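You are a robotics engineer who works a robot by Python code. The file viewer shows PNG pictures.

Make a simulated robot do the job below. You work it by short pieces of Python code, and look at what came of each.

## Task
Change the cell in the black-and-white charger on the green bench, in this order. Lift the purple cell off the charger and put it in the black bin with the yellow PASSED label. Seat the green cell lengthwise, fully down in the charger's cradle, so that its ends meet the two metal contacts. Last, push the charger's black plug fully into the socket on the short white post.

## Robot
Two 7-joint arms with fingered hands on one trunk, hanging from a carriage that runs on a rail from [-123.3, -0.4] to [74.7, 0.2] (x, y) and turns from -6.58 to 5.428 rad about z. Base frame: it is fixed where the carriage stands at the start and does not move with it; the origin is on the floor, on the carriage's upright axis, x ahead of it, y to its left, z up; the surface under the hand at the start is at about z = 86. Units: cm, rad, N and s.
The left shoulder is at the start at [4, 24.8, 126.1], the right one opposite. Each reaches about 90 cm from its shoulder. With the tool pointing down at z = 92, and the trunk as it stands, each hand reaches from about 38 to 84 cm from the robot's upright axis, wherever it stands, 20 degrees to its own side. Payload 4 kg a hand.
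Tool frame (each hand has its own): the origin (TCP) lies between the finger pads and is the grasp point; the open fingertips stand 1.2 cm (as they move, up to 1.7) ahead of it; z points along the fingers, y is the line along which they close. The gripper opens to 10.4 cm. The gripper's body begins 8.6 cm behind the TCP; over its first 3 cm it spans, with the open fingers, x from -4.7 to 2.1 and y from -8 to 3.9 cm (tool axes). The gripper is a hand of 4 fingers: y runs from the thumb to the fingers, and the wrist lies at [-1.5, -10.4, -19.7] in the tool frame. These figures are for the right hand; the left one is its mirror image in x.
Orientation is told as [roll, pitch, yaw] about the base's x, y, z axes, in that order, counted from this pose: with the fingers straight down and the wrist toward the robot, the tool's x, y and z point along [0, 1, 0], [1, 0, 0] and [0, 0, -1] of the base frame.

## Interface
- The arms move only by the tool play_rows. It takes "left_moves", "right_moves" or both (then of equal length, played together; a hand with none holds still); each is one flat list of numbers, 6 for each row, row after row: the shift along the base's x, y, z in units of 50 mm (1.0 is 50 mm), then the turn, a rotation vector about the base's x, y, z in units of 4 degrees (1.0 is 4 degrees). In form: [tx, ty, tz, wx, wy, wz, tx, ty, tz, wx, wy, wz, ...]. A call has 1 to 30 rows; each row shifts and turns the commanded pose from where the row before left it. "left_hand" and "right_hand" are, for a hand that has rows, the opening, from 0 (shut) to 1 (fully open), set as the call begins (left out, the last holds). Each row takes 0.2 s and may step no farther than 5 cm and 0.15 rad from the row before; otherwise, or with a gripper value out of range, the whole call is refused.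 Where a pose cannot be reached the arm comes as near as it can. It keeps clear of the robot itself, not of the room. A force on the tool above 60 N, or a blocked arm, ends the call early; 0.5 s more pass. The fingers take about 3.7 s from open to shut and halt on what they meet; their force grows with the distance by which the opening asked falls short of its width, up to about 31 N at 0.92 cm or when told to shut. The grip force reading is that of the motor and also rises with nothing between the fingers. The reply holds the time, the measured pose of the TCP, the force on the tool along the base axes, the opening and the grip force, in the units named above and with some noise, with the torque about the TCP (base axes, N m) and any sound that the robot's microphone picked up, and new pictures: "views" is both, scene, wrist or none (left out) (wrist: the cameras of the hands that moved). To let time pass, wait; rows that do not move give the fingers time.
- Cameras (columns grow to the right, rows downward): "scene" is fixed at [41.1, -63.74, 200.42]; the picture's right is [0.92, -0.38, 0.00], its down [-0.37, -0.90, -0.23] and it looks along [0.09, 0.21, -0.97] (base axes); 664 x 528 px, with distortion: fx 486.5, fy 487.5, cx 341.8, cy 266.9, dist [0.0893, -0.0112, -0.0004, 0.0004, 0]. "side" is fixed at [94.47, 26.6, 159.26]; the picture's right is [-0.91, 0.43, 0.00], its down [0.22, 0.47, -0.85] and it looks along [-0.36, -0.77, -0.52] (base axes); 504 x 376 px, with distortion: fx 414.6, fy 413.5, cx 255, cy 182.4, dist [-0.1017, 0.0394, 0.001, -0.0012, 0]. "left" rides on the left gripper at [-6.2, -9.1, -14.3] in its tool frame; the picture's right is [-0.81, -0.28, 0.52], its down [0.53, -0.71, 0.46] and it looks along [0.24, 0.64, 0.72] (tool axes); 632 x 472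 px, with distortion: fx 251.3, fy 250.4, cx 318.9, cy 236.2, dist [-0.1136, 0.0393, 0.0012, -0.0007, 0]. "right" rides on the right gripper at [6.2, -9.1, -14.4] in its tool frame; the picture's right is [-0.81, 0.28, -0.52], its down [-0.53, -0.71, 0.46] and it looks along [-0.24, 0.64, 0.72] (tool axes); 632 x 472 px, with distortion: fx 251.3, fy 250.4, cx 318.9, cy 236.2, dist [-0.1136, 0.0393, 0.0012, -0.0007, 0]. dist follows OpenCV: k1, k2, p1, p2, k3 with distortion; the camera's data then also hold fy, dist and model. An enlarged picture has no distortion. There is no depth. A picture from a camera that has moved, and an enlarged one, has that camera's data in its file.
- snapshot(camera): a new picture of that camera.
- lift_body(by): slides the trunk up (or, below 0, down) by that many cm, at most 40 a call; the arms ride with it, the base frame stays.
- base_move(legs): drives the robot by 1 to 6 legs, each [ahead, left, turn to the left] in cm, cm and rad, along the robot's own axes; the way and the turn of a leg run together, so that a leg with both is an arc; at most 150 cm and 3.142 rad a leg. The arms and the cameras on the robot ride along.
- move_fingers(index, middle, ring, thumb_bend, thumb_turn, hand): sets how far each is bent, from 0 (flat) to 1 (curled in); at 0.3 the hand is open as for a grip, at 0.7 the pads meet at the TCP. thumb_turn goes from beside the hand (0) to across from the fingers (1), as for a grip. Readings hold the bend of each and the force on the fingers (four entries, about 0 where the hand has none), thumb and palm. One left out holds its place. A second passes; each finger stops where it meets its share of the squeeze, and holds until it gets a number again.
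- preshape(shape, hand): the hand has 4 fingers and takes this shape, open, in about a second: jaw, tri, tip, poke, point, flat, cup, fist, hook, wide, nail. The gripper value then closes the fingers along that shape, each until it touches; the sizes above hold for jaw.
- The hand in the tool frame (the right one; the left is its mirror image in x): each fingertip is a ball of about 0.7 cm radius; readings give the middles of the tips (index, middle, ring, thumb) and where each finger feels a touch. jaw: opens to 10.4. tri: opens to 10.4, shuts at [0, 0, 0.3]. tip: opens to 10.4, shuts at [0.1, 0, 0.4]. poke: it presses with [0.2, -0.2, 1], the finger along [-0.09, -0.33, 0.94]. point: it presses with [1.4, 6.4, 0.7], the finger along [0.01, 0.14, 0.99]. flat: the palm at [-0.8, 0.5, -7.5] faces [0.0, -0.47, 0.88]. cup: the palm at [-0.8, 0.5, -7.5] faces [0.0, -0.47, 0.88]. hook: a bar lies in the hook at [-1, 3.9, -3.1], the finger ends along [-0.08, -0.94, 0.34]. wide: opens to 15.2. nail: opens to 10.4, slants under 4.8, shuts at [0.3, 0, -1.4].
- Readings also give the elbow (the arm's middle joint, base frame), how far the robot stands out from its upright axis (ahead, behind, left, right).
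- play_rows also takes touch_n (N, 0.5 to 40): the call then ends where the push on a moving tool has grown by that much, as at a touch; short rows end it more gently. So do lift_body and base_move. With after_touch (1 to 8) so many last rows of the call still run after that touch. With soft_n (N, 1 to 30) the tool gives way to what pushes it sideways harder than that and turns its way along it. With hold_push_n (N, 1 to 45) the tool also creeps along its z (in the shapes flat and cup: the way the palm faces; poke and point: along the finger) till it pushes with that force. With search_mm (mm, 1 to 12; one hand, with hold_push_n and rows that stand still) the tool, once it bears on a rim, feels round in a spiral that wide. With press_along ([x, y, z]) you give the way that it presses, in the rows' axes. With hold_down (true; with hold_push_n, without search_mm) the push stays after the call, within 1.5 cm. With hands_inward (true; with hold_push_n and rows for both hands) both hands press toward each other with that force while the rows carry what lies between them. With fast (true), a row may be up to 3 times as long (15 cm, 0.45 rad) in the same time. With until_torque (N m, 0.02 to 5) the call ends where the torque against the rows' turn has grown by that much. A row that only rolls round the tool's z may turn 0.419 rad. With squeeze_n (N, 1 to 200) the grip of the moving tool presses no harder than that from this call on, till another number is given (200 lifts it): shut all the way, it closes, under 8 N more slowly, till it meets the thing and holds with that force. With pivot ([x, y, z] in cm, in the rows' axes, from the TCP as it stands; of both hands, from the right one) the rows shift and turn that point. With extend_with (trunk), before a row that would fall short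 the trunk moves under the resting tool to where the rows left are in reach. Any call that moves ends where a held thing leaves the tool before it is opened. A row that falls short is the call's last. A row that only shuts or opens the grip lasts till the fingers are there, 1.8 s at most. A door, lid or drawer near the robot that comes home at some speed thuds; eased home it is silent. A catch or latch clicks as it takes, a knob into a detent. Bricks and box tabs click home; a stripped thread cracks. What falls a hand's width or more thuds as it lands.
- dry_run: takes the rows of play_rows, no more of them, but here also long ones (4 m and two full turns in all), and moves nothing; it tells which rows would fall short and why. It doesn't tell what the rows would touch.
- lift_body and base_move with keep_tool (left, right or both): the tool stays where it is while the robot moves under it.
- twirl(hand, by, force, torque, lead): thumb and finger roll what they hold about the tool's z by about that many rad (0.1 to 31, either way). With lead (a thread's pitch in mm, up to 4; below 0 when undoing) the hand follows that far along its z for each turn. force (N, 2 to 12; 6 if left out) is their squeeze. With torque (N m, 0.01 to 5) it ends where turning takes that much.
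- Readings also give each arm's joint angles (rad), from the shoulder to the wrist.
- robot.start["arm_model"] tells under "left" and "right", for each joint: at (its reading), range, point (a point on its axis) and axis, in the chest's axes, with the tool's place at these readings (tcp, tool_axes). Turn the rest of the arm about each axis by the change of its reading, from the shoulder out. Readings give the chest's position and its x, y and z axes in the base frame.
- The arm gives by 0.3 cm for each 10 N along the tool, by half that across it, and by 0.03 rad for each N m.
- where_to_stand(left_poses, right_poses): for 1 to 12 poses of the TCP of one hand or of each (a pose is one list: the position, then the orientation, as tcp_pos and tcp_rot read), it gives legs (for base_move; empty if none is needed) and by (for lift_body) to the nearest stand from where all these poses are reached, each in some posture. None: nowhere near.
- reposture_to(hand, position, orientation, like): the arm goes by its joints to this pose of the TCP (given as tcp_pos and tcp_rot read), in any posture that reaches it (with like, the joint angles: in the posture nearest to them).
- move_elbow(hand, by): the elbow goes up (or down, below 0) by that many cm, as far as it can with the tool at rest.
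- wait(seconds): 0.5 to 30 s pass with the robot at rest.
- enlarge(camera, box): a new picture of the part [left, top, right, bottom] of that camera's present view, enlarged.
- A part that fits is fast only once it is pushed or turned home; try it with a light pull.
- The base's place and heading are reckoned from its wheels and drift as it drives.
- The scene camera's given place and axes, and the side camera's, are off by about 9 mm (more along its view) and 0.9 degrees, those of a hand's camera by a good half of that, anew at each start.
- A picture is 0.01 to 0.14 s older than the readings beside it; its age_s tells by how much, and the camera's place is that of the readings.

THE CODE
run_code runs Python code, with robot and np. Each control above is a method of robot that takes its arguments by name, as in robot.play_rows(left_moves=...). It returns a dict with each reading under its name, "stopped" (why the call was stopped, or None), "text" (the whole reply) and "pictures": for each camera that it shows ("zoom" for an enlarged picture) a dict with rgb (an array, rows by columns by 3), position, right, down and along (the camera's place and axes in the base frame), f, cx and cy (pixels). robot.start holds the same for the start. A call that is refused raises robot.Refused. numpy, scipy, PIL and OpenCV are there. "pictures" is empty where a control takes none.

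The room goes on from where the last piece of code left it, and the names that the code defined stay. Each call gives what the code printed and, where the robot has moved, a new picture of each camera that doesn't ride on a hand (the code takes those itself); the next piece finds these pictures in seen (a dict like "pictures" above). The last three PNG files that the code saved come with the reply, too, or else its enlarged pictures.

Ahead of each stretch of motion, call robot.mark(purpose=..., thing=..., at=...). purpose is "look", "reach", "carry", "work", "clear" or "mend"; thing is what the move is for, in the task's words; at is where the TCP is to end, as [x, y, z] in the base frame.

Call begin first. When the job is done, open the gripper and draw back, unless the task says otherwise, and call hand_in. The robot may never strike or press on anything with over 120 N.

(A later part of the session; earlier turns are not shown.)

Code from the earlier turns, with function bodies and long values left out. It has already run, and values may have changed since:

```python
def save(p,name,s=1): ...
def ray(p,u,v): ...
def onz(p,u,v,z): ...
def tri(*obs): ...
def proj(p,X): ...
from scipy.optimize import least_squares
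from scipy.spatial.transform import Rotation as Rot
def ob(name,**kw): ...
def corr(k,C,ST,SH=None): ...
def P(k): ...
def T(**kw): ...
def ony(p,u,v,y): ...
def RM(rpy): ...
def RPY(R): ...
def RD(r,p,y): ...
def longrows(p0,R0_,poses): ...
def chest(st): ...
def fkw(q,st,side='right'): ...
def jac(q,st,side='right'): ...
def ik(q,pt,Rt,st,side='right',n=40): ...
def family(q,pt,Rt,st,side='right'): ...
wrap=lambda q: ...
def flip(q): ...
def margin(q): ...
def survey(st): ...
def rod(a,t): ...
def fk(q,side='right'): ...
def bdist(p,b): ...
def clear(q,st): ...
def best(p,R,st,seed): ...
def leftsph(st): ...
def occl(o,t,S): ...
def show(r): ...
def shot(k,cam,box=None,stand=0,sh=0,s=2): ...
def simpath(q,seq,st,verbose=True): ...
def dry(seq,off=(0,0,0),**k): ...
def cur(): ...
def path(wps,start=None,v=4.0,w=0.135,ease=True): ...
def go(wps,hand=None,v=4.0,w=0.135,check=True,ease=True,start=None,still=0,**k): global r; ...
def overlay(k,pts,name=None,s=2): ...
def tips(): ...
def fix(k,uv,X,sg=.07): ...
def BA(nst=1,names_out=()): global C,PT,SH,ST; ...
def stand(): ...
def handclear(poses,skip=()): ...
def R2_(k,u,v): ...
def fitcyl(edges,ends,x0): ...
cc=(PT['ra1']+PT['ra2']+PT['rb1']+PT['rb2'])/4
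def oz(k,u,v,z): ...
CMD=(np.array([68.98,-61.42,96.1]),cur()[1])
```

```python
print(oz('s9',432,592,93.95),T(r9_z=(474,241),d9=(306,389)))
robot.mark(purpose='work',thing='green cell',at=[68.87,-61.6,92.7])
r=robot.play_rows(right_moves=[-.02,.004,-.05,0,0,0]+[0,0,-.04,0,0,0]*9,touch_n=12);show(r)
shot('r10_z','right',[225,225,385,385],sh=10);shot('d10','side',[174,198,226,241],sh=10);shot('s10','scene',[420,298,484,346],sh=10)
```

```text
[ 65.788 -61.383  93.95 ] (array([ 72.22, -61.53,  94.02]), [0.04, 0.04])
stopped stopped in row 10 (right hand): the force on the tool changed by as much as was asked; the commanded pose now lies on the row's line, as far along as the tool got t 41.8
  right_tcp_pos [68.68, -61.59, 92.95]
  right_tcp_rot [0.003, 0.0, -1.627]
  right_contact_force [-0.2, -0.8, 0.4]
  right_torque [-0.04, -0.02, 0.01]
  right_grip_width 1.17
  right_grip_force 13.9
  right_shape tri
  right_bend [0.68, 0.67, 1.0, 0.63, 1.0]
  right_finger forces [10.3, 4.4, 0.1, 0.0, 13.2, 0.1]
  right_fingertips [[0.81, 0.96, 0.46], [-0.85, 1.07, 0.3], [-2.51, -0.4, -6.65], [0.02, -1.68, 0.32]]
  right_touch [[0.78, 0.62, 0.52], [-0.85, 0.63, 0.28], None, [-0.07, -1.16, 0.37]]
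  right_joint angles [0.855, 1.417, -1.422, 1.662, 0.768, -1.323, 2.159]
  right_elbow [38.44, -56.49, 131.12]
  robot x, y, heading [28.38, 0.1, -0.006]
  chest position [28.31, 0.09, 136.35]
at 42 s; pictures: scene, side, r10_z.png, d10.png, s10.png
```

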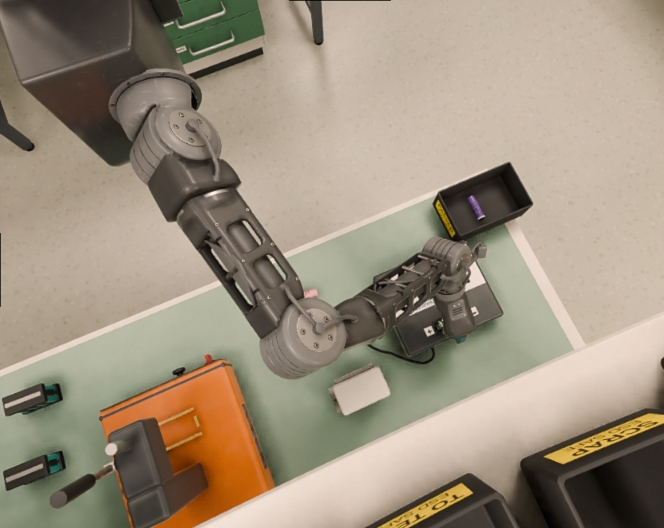

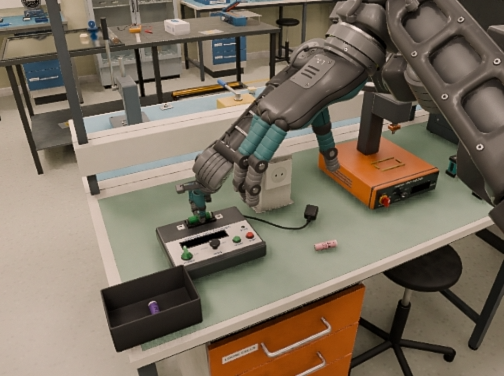

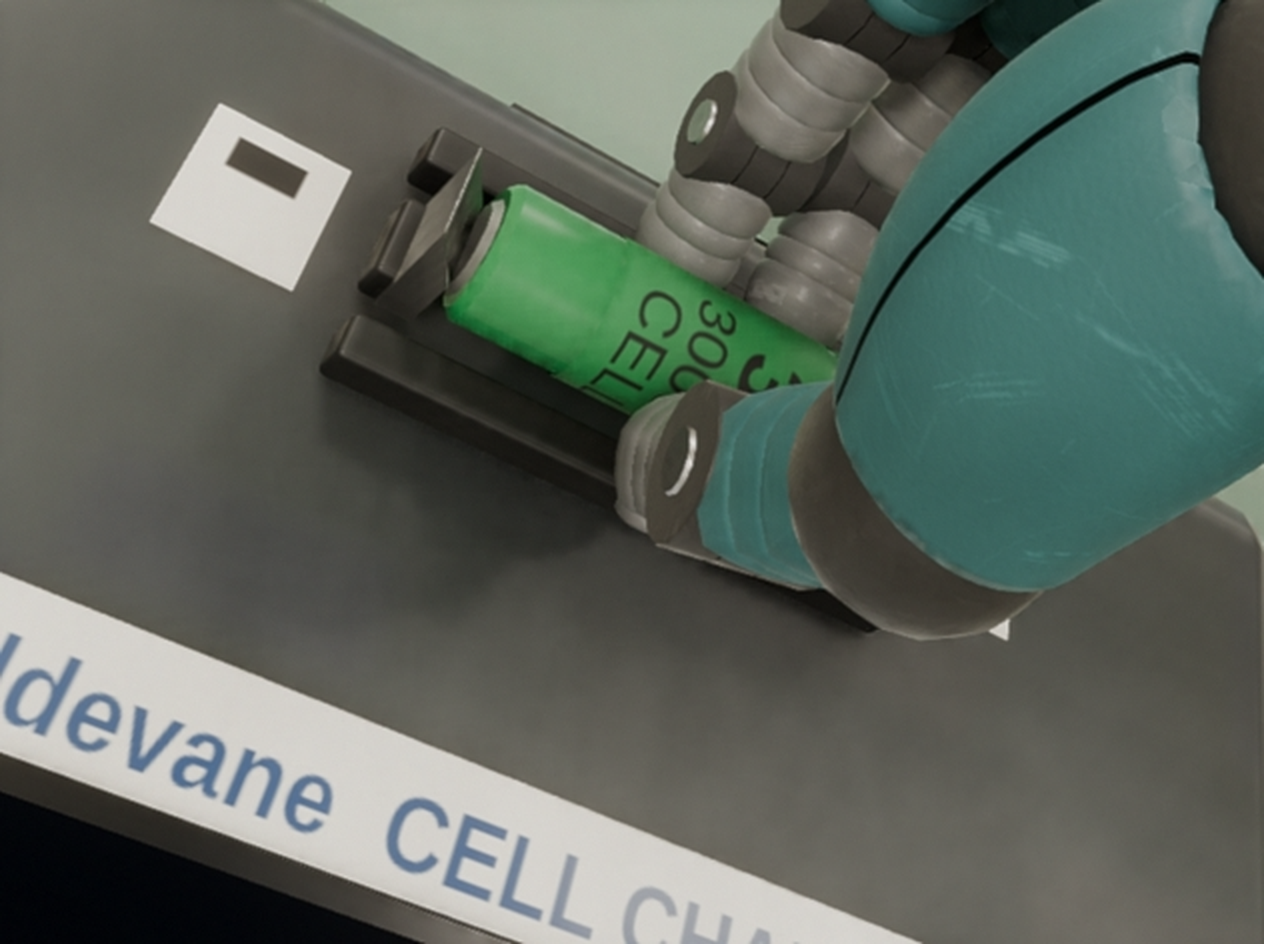

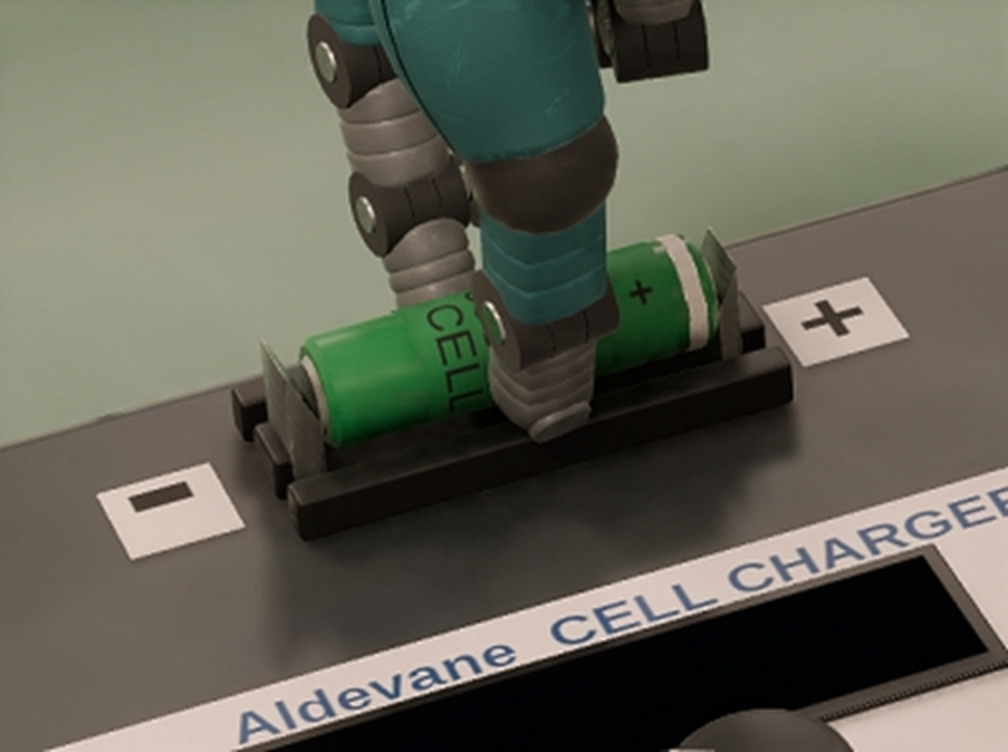

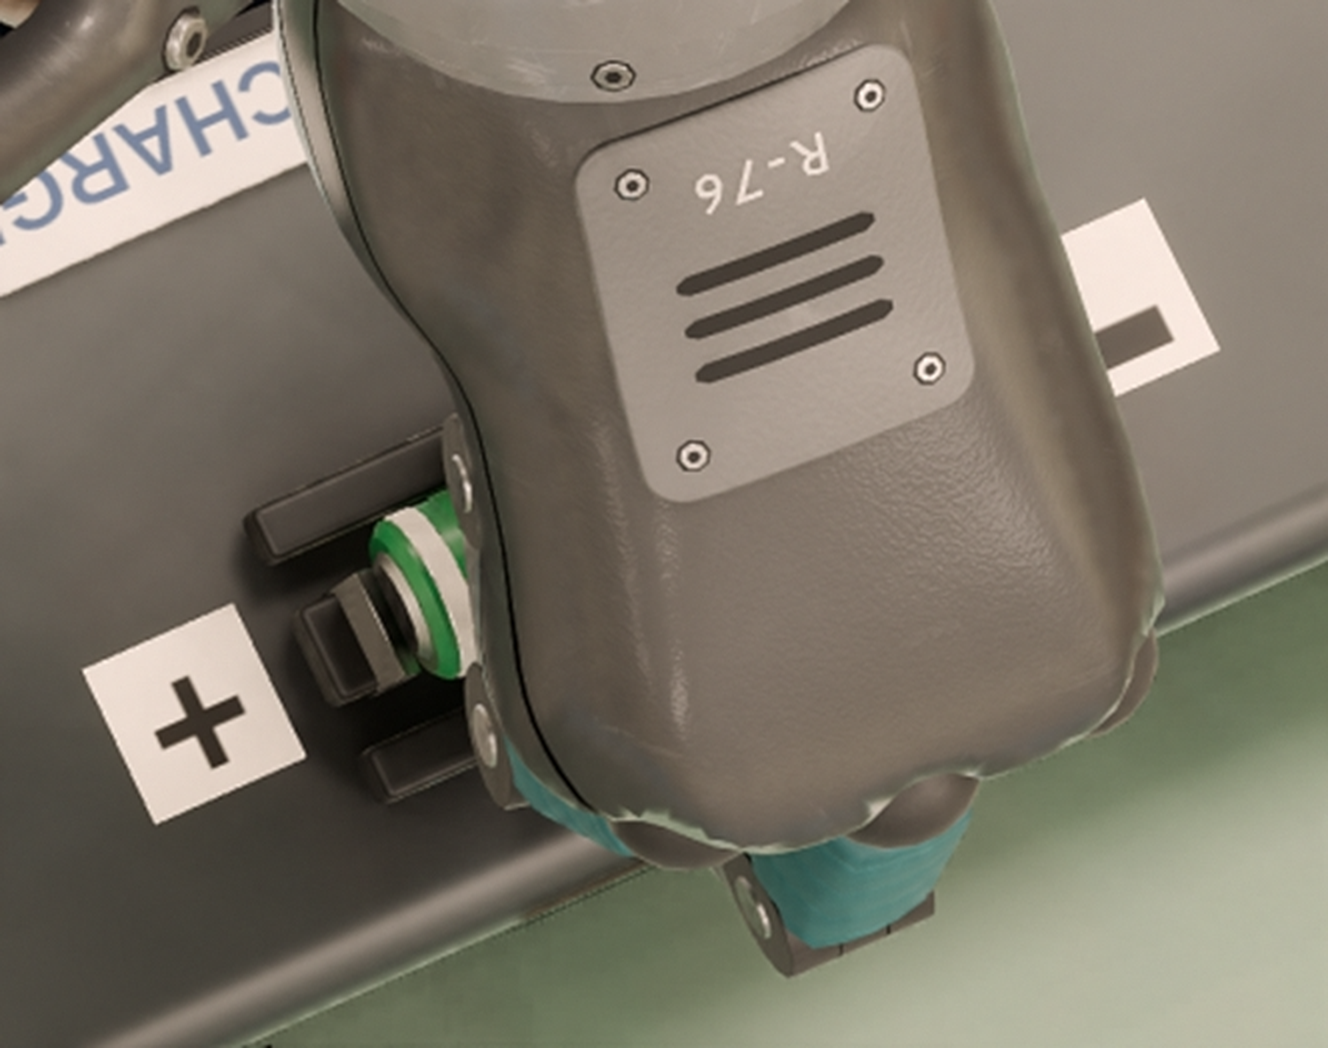

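```python
robot.mark(purpose='clear',thing='green cell',at=[68.7,-61.6,92.95])
r=robot.play_rows(right_moves=[0]*6,right_hand=0.27);show(r)
shot('r11_z','right',[225,225,385,385],sh=11);shot('d11','side',[174,198,226,241],sh=11);shot('s11','scene',[420,298,484,346],sh=11)
```

```text
stopped None t 43.1
  right_tcp_pos [68.68, -61.58, 92.95]
  right_tcp_rot [0.003, 0.0, -1.627]
  right_contact_force [-0.5, 0.6, 0.1]
  right_mean force [-0.15, -0.12, 0.4]
  right_torque [0.01, -0.05, 0.01]
  right_grip_width 2.79
  right_grip_force 0.1
  right_shape tri
  right_bend [0.59, 0.6, 0.96, 0.6, 1.0]
  right_finger forces [0.0, 0.1, 0.0, 0.0, 0.0, 0.0]
  right_fingertips [[0.76, 2.13, 0.45], [-0.93, 2.1, 0.44], [-2.48, -0.7, -5.58], [-0.01, -2.19, 0.26]]
  right_joint angles [0.855, 1.417, -1.422, 1.662, 0.77, -1.321, 2.159]
  right_elbow [38.12, -56.62, 131.44]
  robot x, y, heading [28.38, 0.1, -0.006]
  chest position [28.31, 0.1, 136.36]
at 43 s; pictures: scene, side, r11_z.png, d11.png, s11.png
```

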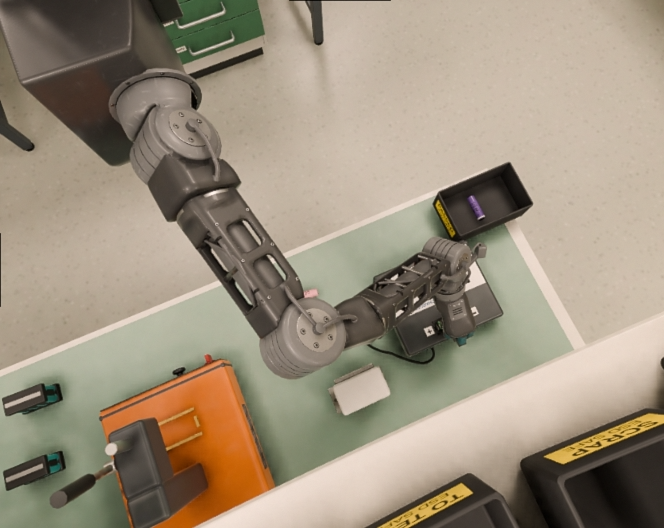

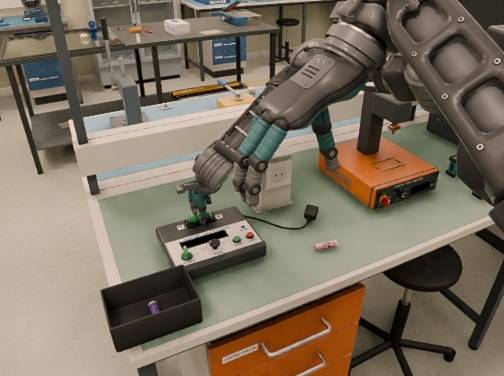

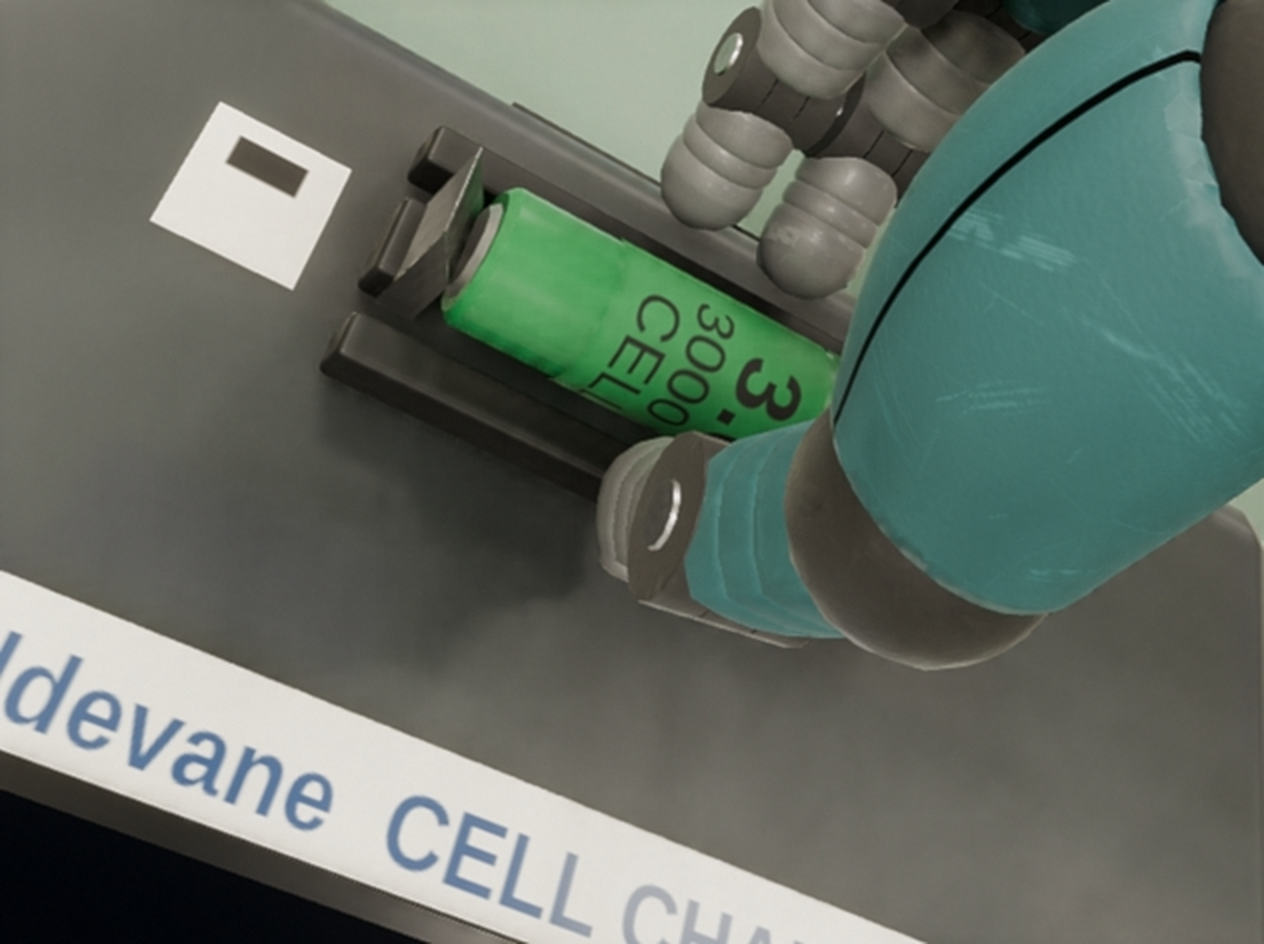

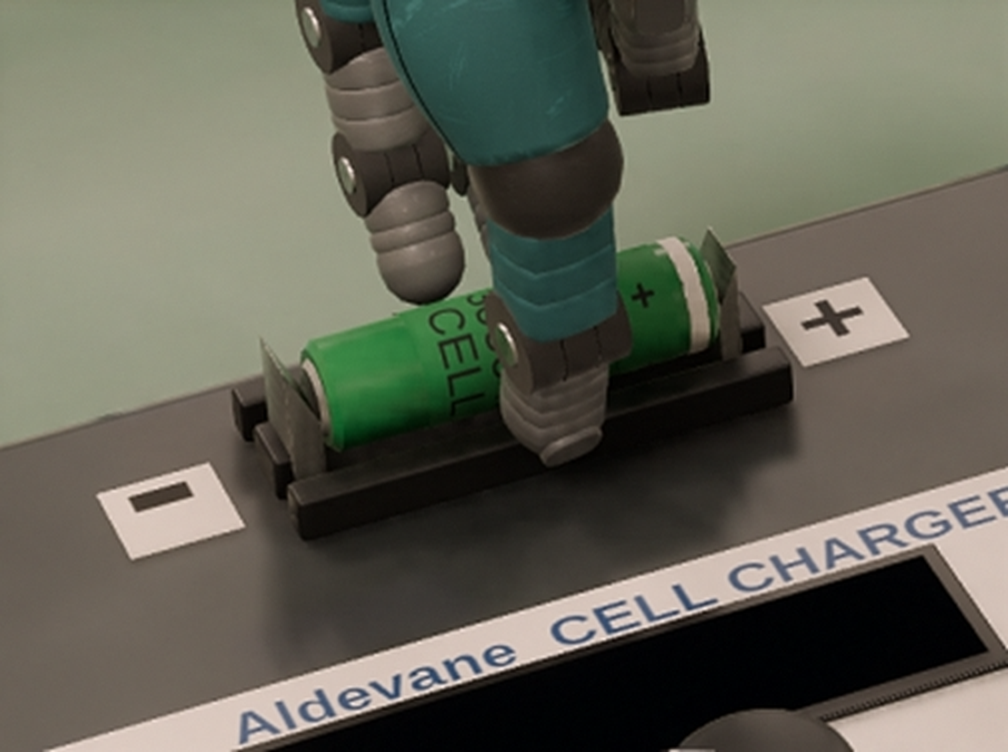

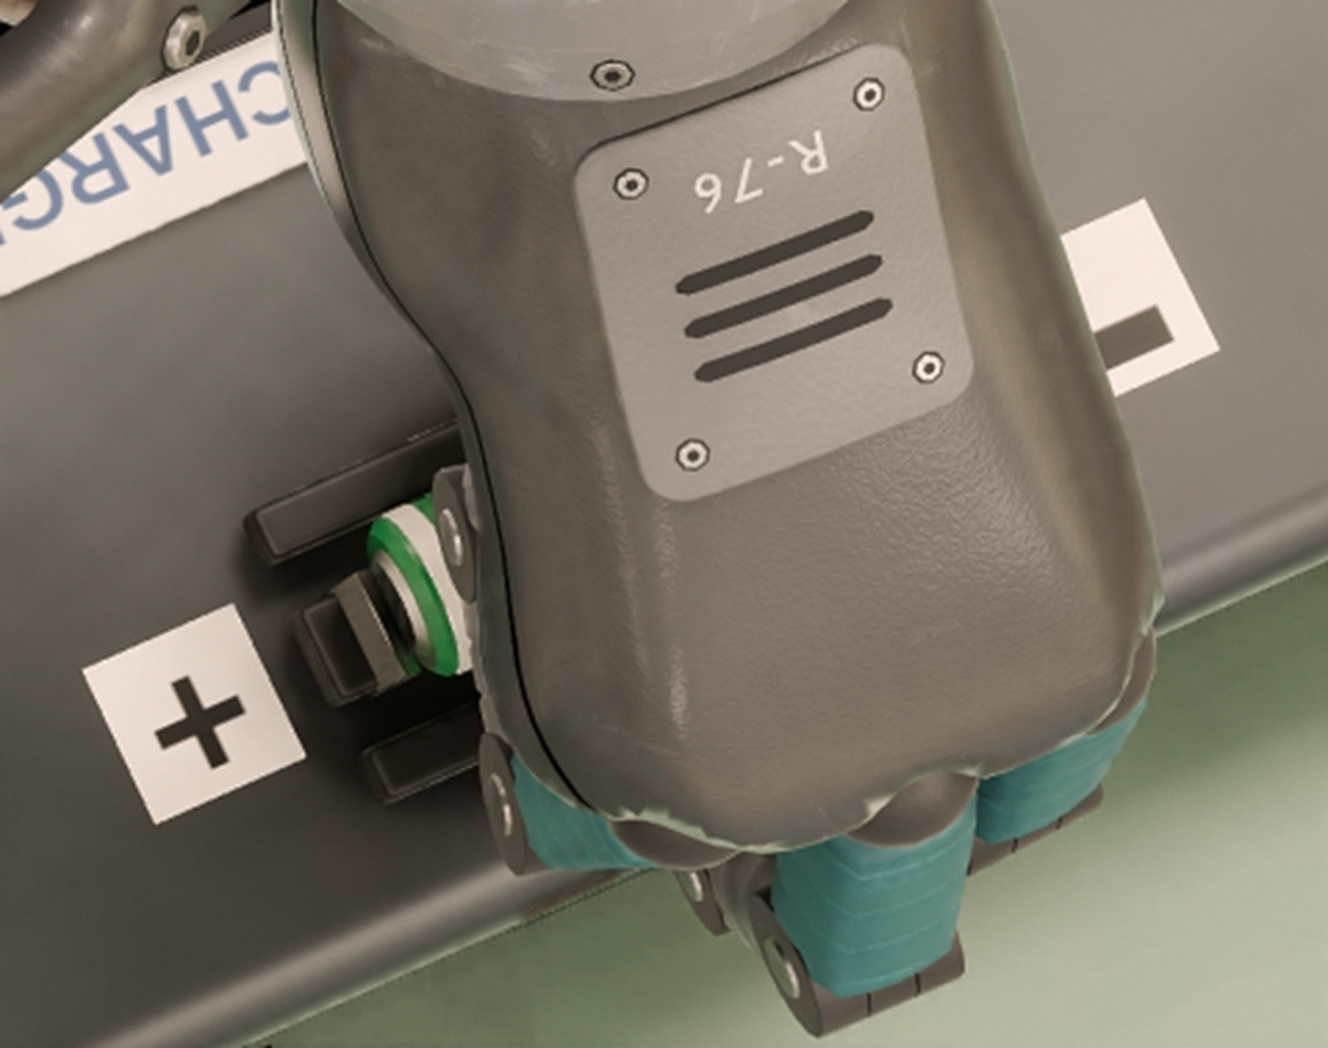

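```python
robot.mark(purpose='work',thing='green cell',at=[68.8,-61.45,93.7])
r=robot.play_rows(right_moves=[0.01,.01,.22,0,0,.4, 0.01,.015,.16,0,0,.4])
r=robot.play_rows(right_moves=[0]*6,right_hand=0,squeeze_n=10);show(r)
r=robot.play_rows(right_moves=[0,0,-.04,0,0,0]*8,touch_n=18);show(r);print(r['text'][:300])
shot('r12_z','right',[225,225,385,385],sh=12);shot('d12','side',[174,198,226,241],sh=12);shot('s12','scene',[420,298,484,346],sh=12)
```

```text
stopped None t 45.4
  right_tcp_pos [68.82, -61.38, 94.78]
  right_tcp_rot [0.003, 0.002, -1.571]
  right_contact_force [-0.1, 0.0, 0.0]
  right_mean force [-0.07, 0.15, 0.18]
  right_torque [-0.01, -0.03, 0.02]
  right_grip_width 0.0
  right_grip_force 3.0
  right_shape tri
  right_bend [0.7, 0.71, 0.96, 0.7, 1.0]
  right_finger forces [0.1, 0.1, 0.1, 0.0, 0.0, 0.0]
  right_fingertips [[0.95, 0.51, 0.39], [-0.95, 0.35, 0.29], [-2.54, -0.7, -5.71], [0.04, -0.3, 0.18]]
  right_joint angles [0.867, 1.459, -1.407, 1.716, 0.766, -1.321, 2.112]
  right_elbow [37.27, -56.58, 132.32]
  robot x, y, heading [28.38, 0.1, -0.006]
  chest position [28.31, 0.1, 136.36]
stopped None t 47.2
  right_tcp_pos [68.89, -61.55, 93.92]
  right_tcp_rot [0.005, -0.001, -1.573]
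  right_contact_force [-2.1, 1.6, 12.9]
  right_torque [0.05, 0.11, 0.01]
  right_grip_width 0.0
  right_grip_force 5.0
  right_shape tri
  right_bend [0.7, 0.71, 0.98, 0.7, 1.0]
  right_finger forces [0.0, 6.2, 0.1, 0.0, 13.4, 0.1]
  right_fingertips [[0.95, 0.37, 0.33], [-0.88, 0.42, 0.48], [-2.5, -0.57, -6.01], [-0.07, -0.42, 0.25]]
  right_touch [None, [-0.59, 0.19, 0.95], None, [-0.45, -0.53, 0.86]]
  right_joint angles [0.853, 1.438, -1.41, 1.689, 0.756, -1.306, 2.121]
  right_elbow [37.67, -56.61, 132.26]
  robot x, y, heading [28.38, 0.1, -0.006]
  chest position [28.34, -0.06, 136.29]
clock: 47.2
left_tcp_pos: [73.54, -8.49, 134.91]
left_tcp_rot: [-0.001, 0.0, -0.005]
left_contact_force: [-0.1, 0.6, 0.0]
left_torque: [0.02, 0.01, 0.02]
left_grip_width: 10.36
left_grip_force: 0.1
left_shape: jaw
left_bend: [0.3, 0.3, 0.3, 0.3, 0.97]
left_finger forces: [0.0, 0.0, 0.1, 0.1, 0.1, 0.
at 47 s; pictures: scene, side, r12_z.png, d12.png, s12.png
```

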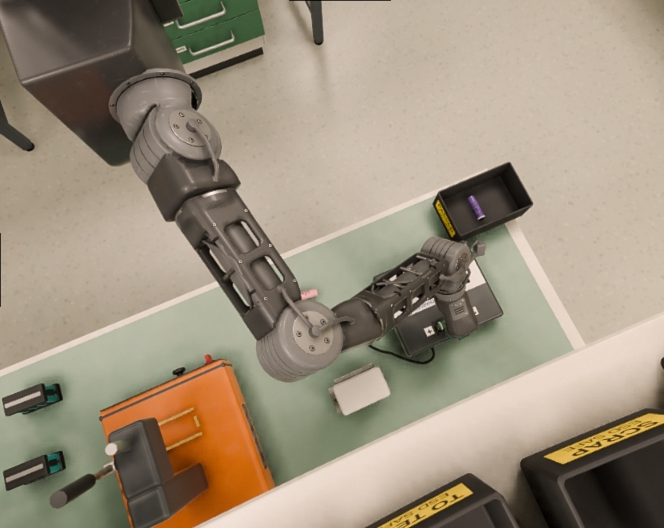

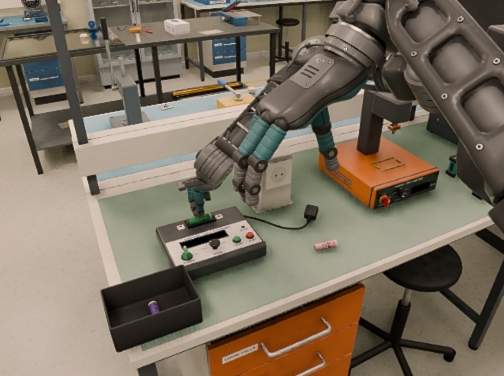

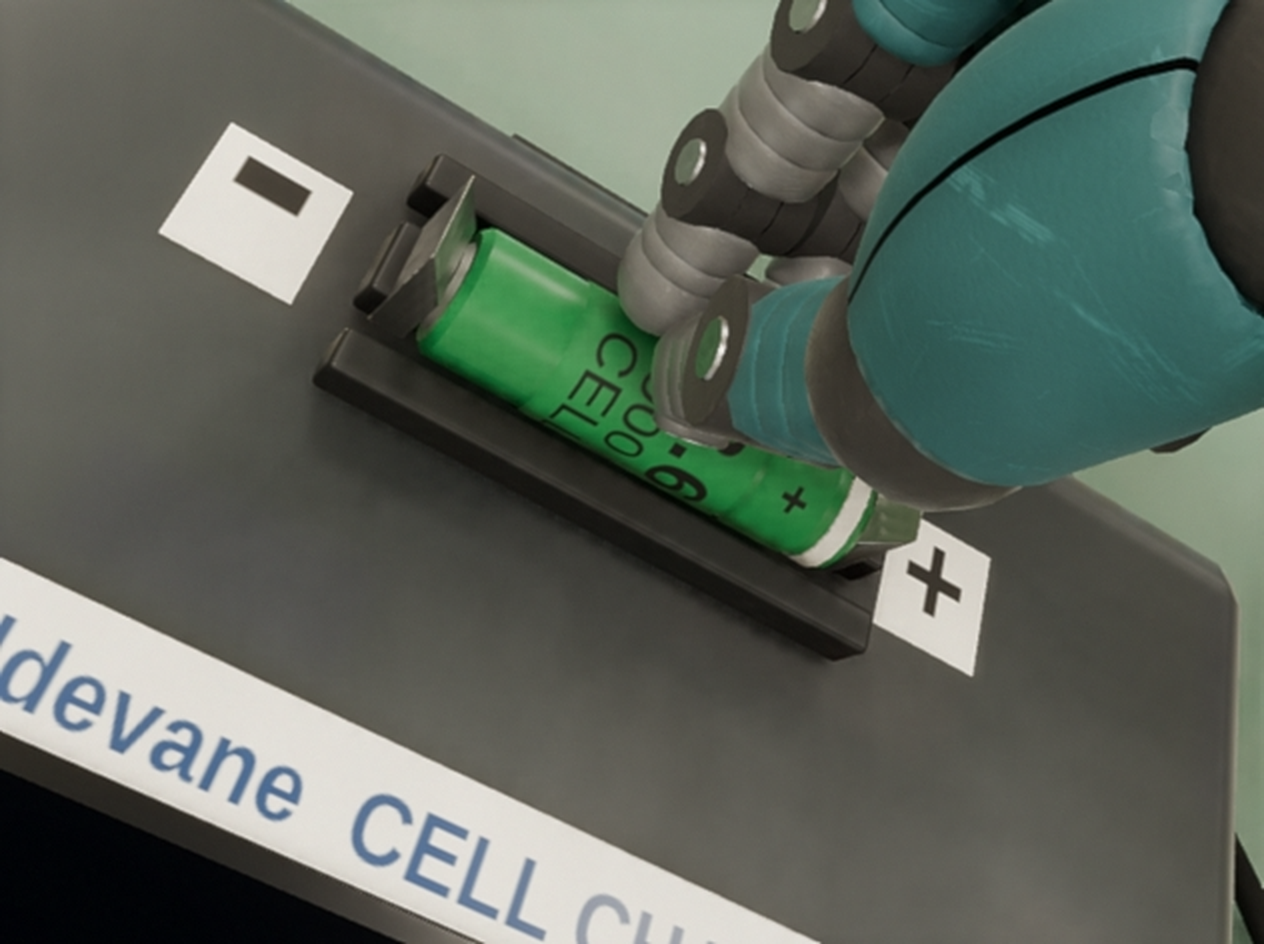

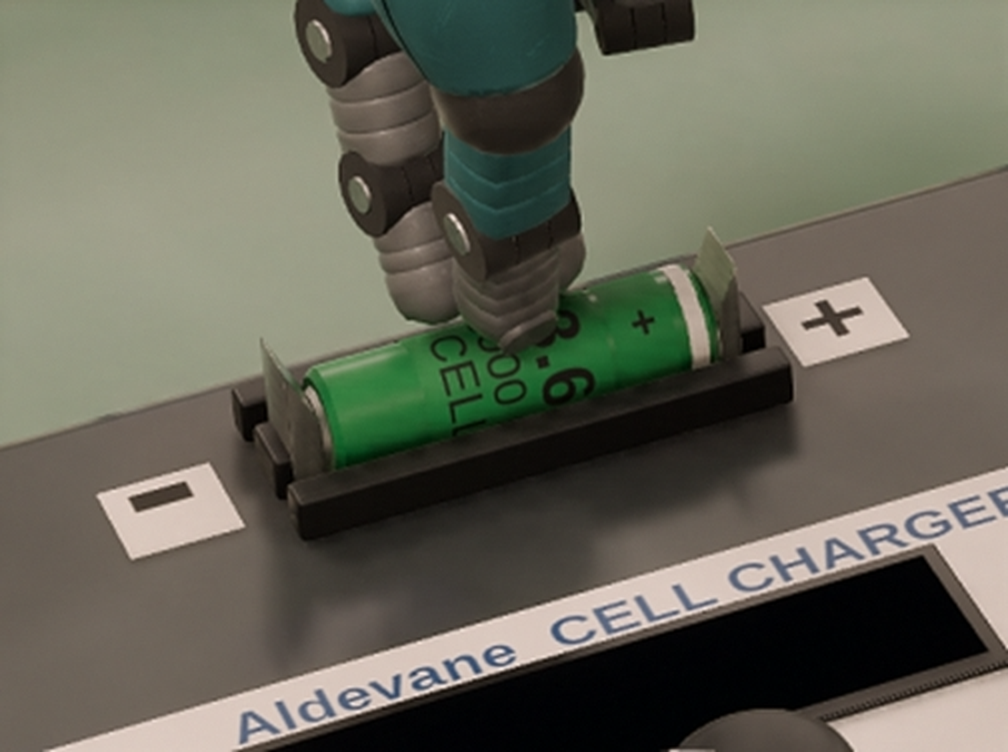

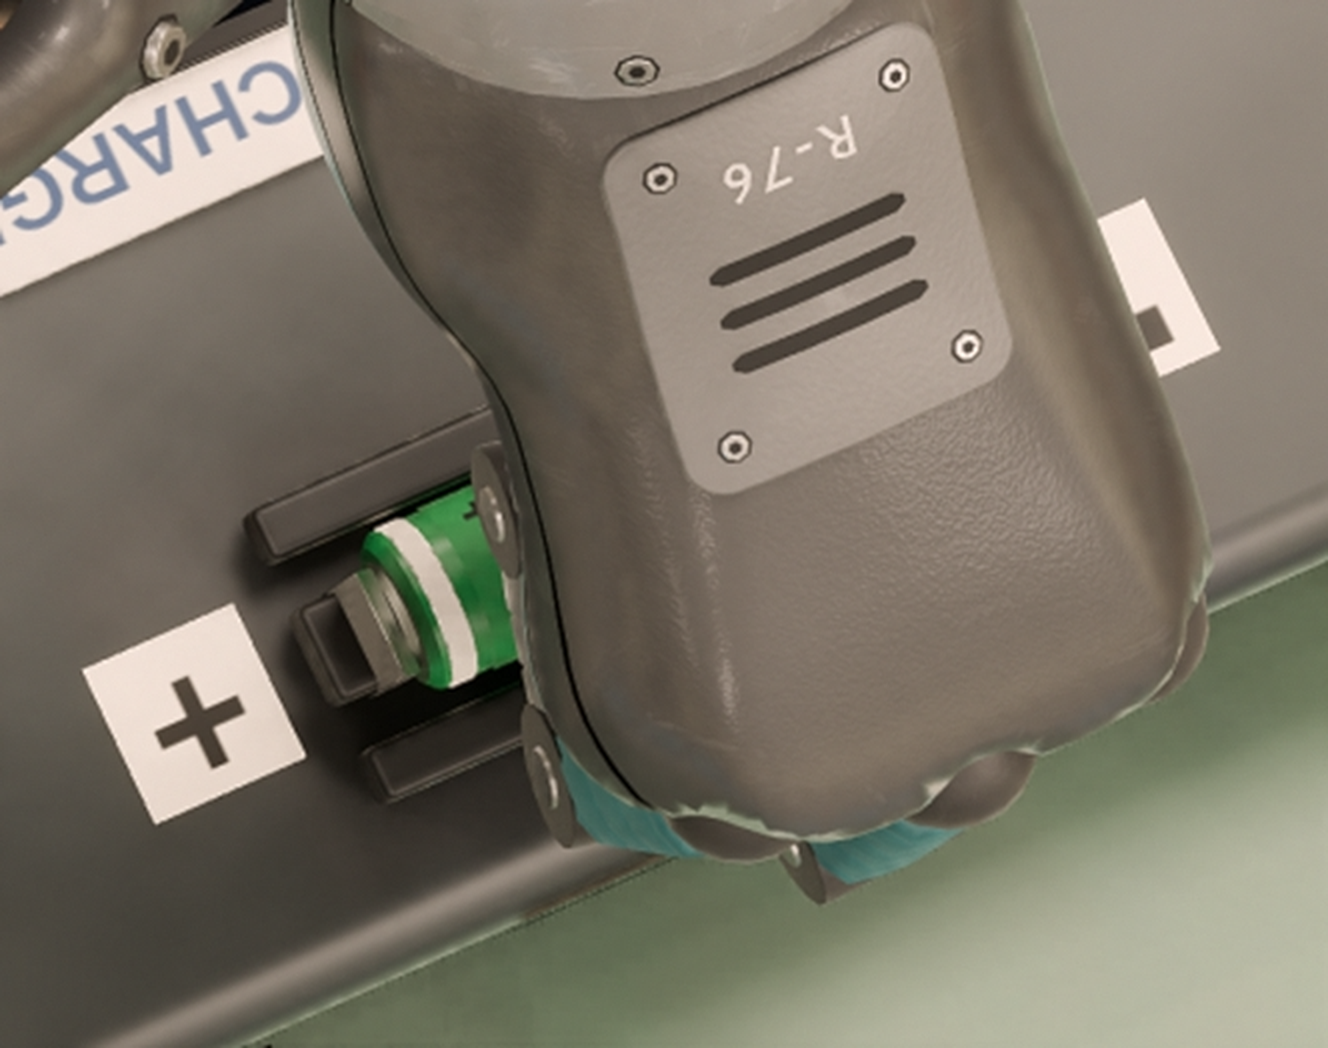

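```python
for n,uv in dict(mi1=(158,233),mi2=(231,122),mi3=(291,304),mi4=(354,192),pl1=(872,622),pl2=(973,676),pl3=(992,558),plus=(934,583)).items(): ob(n,r12_z=uv)
BA(1,['plus','mi3','pl1'])
x=fitcyl([('r12_z',494,229),('r12_z',610,291),('d12',318,366),('d12',400,340),('d12',655,271),('d12',600,286),('s12',398,519),('s12',460,491),('s12',470,682),('s12',510,663)],[],[72.05,-61.4,92.05,0,0,.9])
d=np.array([-1,x[3],x[4]])
for xx in (72,65.7): print(x[:3]+d*(x[0]-xx))
# plug: rounded box fitted to its outlines
SIL={'s_plug2':[(285,139),(330,155),(415,189),(440,220),(436,268),(400,350),(368,413),(345,427),(270,402),(195,370),(179,345),(184,300),(220,222),(255,152),(268,141)],
'd_plug2':[(220,87),(270,94),(315,106),(328,122),(327,155),(315,200),(302,243),(285,251),(190,232),(178,218),(177,185),(190,140),(205,96)],
'r_plug':[(u/2,v/2) for u,v in [(835,474),(848,484),(872,545),(897,610),(895,635),(880,660),(820,692),(752,724),(737,715),(714,650),(692,580),(703,542),(720,522),(800,484)]]}
SIL['r_plug']=[(u-.25,v-.25) for u,v in SIL['r_plug']]
def plugR(yaw,tilt,roll=0): return Rot.from_euler('xyz',[roll,tilt,yaw]).as_matrix()  # x toward the cord, z out of the back
def sil_res(c,Rp,h,rad,SIL):
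    e=[]
    for k,L in SIL.items():
        p=P(k)
        for u,v in L:
            o,dd=ray(p,u,v);t0=(c-o)@dd;pts=(o+np.outer(t0+np.linspace(-4,4,321),dd)-c)@Rp
            q=np.abs(pts)-(h-rad);e.append((np.linalg.norm(np.maximum(q,0),axis=1)+np.minimum(q.max(1),0)-rad).min())
    return np.array(e)
s=least_squares(lambda x:sil_res(x[:3],plugR(*x[3:6]),x[6:9],x[9],SIL),[38,-54.3,89,.75,.35,0,2,1.75,1.2,.5],diff_step=1e-4)
PX=s.x;print(PX[:3],np.degrees(PX[3:6]),PX[6:9]*2,PX[9],np.abs(s.fun).max())
```

```text
fix r2_z [-0.07 -0.02]
  fix r2_z [-0.02  0.01]
  fix d2 [-0.02  0.03]
  fix d2 [-0.04 -0.05]
cost 115 350
[[ 0.424  0.44  -1.33   0.442 -0.01   0.971]
 [ 0.088  0.361 -0.25   0.051  0.305  0.858]
 [ 0.124  0.403  0.603 -0.365  0.055  0.086]
 [-0.088  0.038  0.355  0.41   0.006  0.027]]
[[-0.063 -0.114  0.001]]
plus [ 63.53 -61.56  91.12] [0.04 0.05 0.08]
mi3 [ 73.63 -60.53  91.14] [0.05 0.05 0.08]
pl1 [ 64.42 -60.57  91.13] [0.04 0.05 0.08]
[ 72.683 -61.357  91.965  -0.008  -0.006   0.937] 0.03782319045188132
[ 72.    -61.362  91.961]
[ 65.7   -61.412  91.926]
[ 37.931 -54.071  89.067] [44.545 16.712 -1.976] [4.071 3.613 2.524] 0.682057432691503 0.06284994429352764
at 47 s; pictures: none, as the robot has not moved
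```

```python
e1=onz(P('s_plug'),315,330,102.5);e2=onz(P('s_plug'),478,257,102.5);print(e1,e2)
YF=(e1[1]+e2[1])/2
shot('d_sock','side',[260,156,300,192],sh=12)
H1=ony(P('d_post'),198.7,152.7,YF);H2=ony(P('d_post'),220.5,147.2,YF);print(H1,H2)
st=stand();pc=PX[:3]
A1=[([68.6,-61.2,97],RD(0,0,-90)),([55,-54,99.5],RD(0,0,-68)),([41,-53.5,97.5],RD(0,0,-48)),([38.0,-54.0,94],RD(0,0,-45.5))]
A2=[([38.0,-54.0,89.6],RD(0,0,-45.5)),([38.5,-54,93],RD(0,0,-45)),([43.9,-57,98.9],RD(-73,0,0)),([43.9,-61.2,98.7],RD(-73,0,0))]
dry(A1+A2);handclear(path(A1));handclear(path(A2,start=(np.array(A1[-1][0]),A1[-1][1])));q=simpath(np.array(r['right_joint angles']),A1+A2,st)
```

```text
[ 40.294 -63.048 102.5  ] [ 47.664 -63.01  102.5  ]
[ 44.803 -63.029  98.525] [ 42.884 -63.029  98.509]
every row is in reach
{'post': (3.0, (-1, 2, -8)), 'charger': (0.9, (0.9, 2.9, 0.3)), 'table': (6.8, (0, -2.9, 0.3))}
{'post': (0.0, (-0.9, 2.9, 0.3)), 'charger': (7.8, (0, 4.5, -3)), 'table': (3.8, (0.9, 2.9, 0.3))}
[ 68.6 -61.2  97. ] [  0.   0. -90.] True [ 0.87  1.5  -1.37  1.77  0.78 -1.36  2.09] 0.65 [ 37. -57. 133.] 8.6 shelf
[ 55.  -54.   99.5] [  0.   0. -68.] True [ 0.71  1.94 -1.5   2.36  0.48 -1.11  2.17] 0.16 [ 26. -56. 143.] 6.8 shelf
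[ 41.  -53.5  97.5] [  0.   0. -48.] True [ 0.66  2.24 -1.98  2.44 -0.35 -0.7   2.4 ] 0.06 [ 20. -52. 150.] 8.6 shelf
[ 38. -54.  94.] [  0.   0. -46.] True [ 0.73  2.17 -2.16  2.34 -0.58 -0.7   2.52] 0.12 [ 20. -53. 147.] 9.2 post
[ 38.  -54.   89.6] [  0.   0. -46.] True [ 0.75  1.99 -2.24  2.23 -0.62 -0.79  2.62] 0.23 [ 23. -55. 143.] 8.3 post
[ 38.5 -54.   93. ] [  0.   0. -45.] True [ 0.68  2.11 -2.13  2.31 -0.59 -0.74  2.56] 0.2 [ 22. -54. 146.] 8.4 post
[ 43.9 -57.   98.9] [-73.   0.   0.] True [ 0.21  1.65 -1.73  2.3  -0.67 -1.82  1.31] 0.1 [ 32. -57. 136.] 6.8 shelf
[ 43.9 -61.2  98.7] [-73.   0.   0.] True [ 0.19  1.72 -1.7   2.23 -0.66 -1.71  1.39] 0.24 [ 31. -57. 138.] 6.8 shelf
at 47 s; pictures: scene, side, d_sock.png
```

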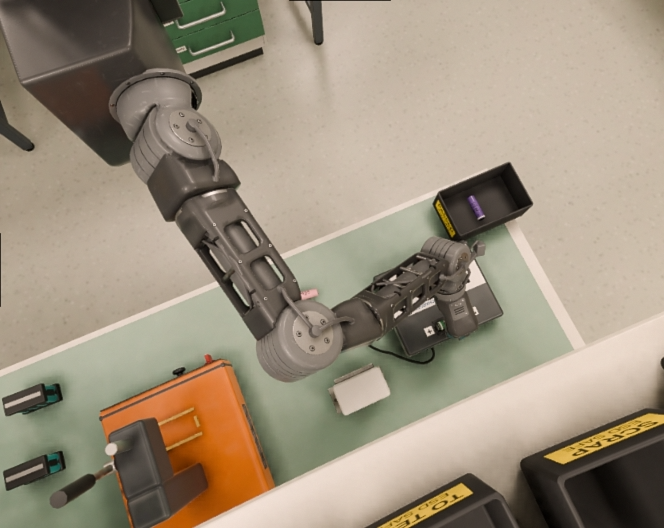

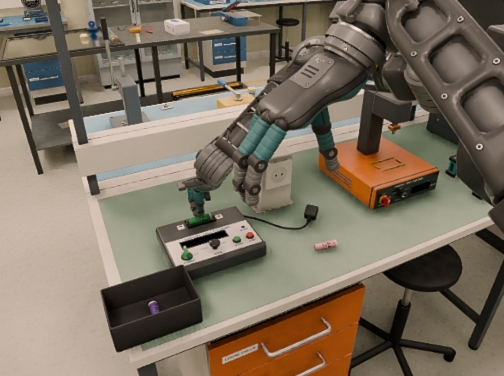

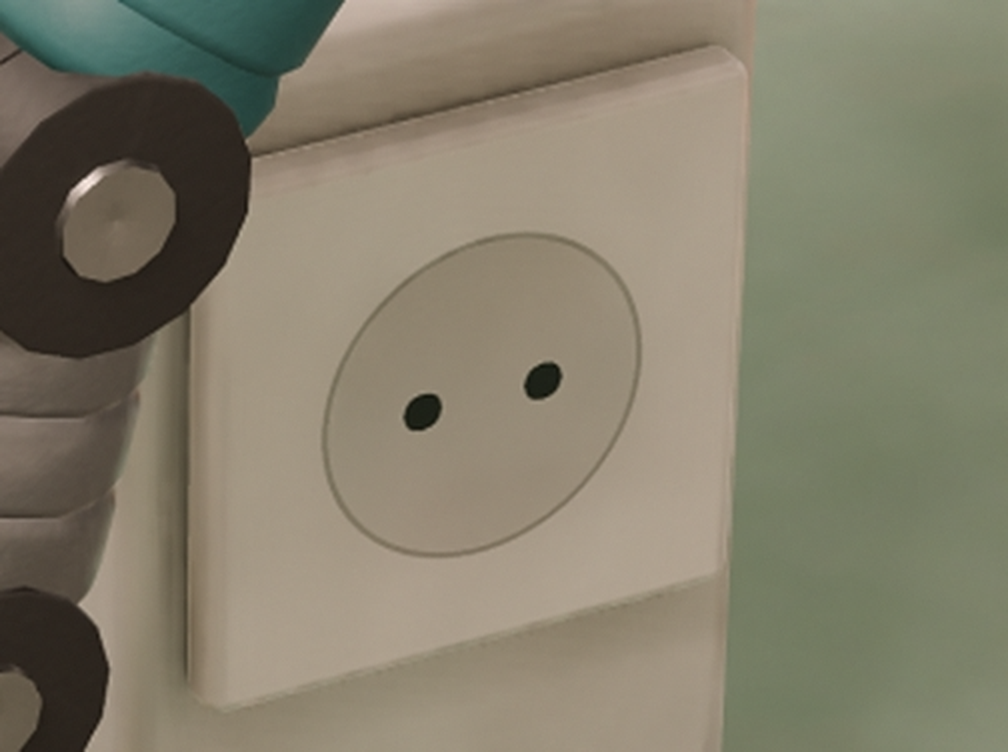

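```python
robot.mark(purpose='reach',thing='black plug',at=[38.0,-54.0,89.6])
A1=[([68.5,-61.0,96.8],RD(0,0,-90)),([55,-54.5,98],RD(0,0,-68)),([41.5,-53.8,95.5],RD(0,0,-48)),([38.0,-54.0,93.2],RD(0,0,-45.5))]
go(A1,hand=0.6,start=(np.array([68.82,-61.4,93.2]),RD(0,0,-90)),v=3.2)
shot('R13','right',sh=13);shot('r13_z','right',[225,225,385,385],sh=13);shot('d13','side',[280,165,350,235],sh=13)
```

```text
stopped None t 50.5
  right_tcp_pos [38.11, -53.88, 93.22]
  right_tcp_rot [0.004, 0.0, -0.795]
  right_contact_force [-0.4, 0.0, -0.3]
  right_torque [-0.01, 0.01, -0.03]
  right_grip_width 6.06
  right_grip_force 0.1
  right_shape tri
  right_bend [0.46, 0.46, 0.95, 0.47, 1.0]
  right_finger forces [0.1, 0.0, 0.0, 0.0, 0.0, 0.0]
  right_fingertips [[0.86, 3.84, 0.42], [-0.81, 3.87, 0.41], [-2.53, -0.71, -5.5], [0.03, -4.05, 0.26]]
  right_joint angles [0.766, 2.152, -2.185, 2.32, -0.576, -0.702, 2.513]
  right_elbow [19.71, -52.96, 146.32]
  robot x, y, heading [28.38, 0.1, -0.006]
  chest position [28.38, 0.06, 136.21]
at 50 s; pictures: scene, side, R13.png, r13_z.png, d13.png
```

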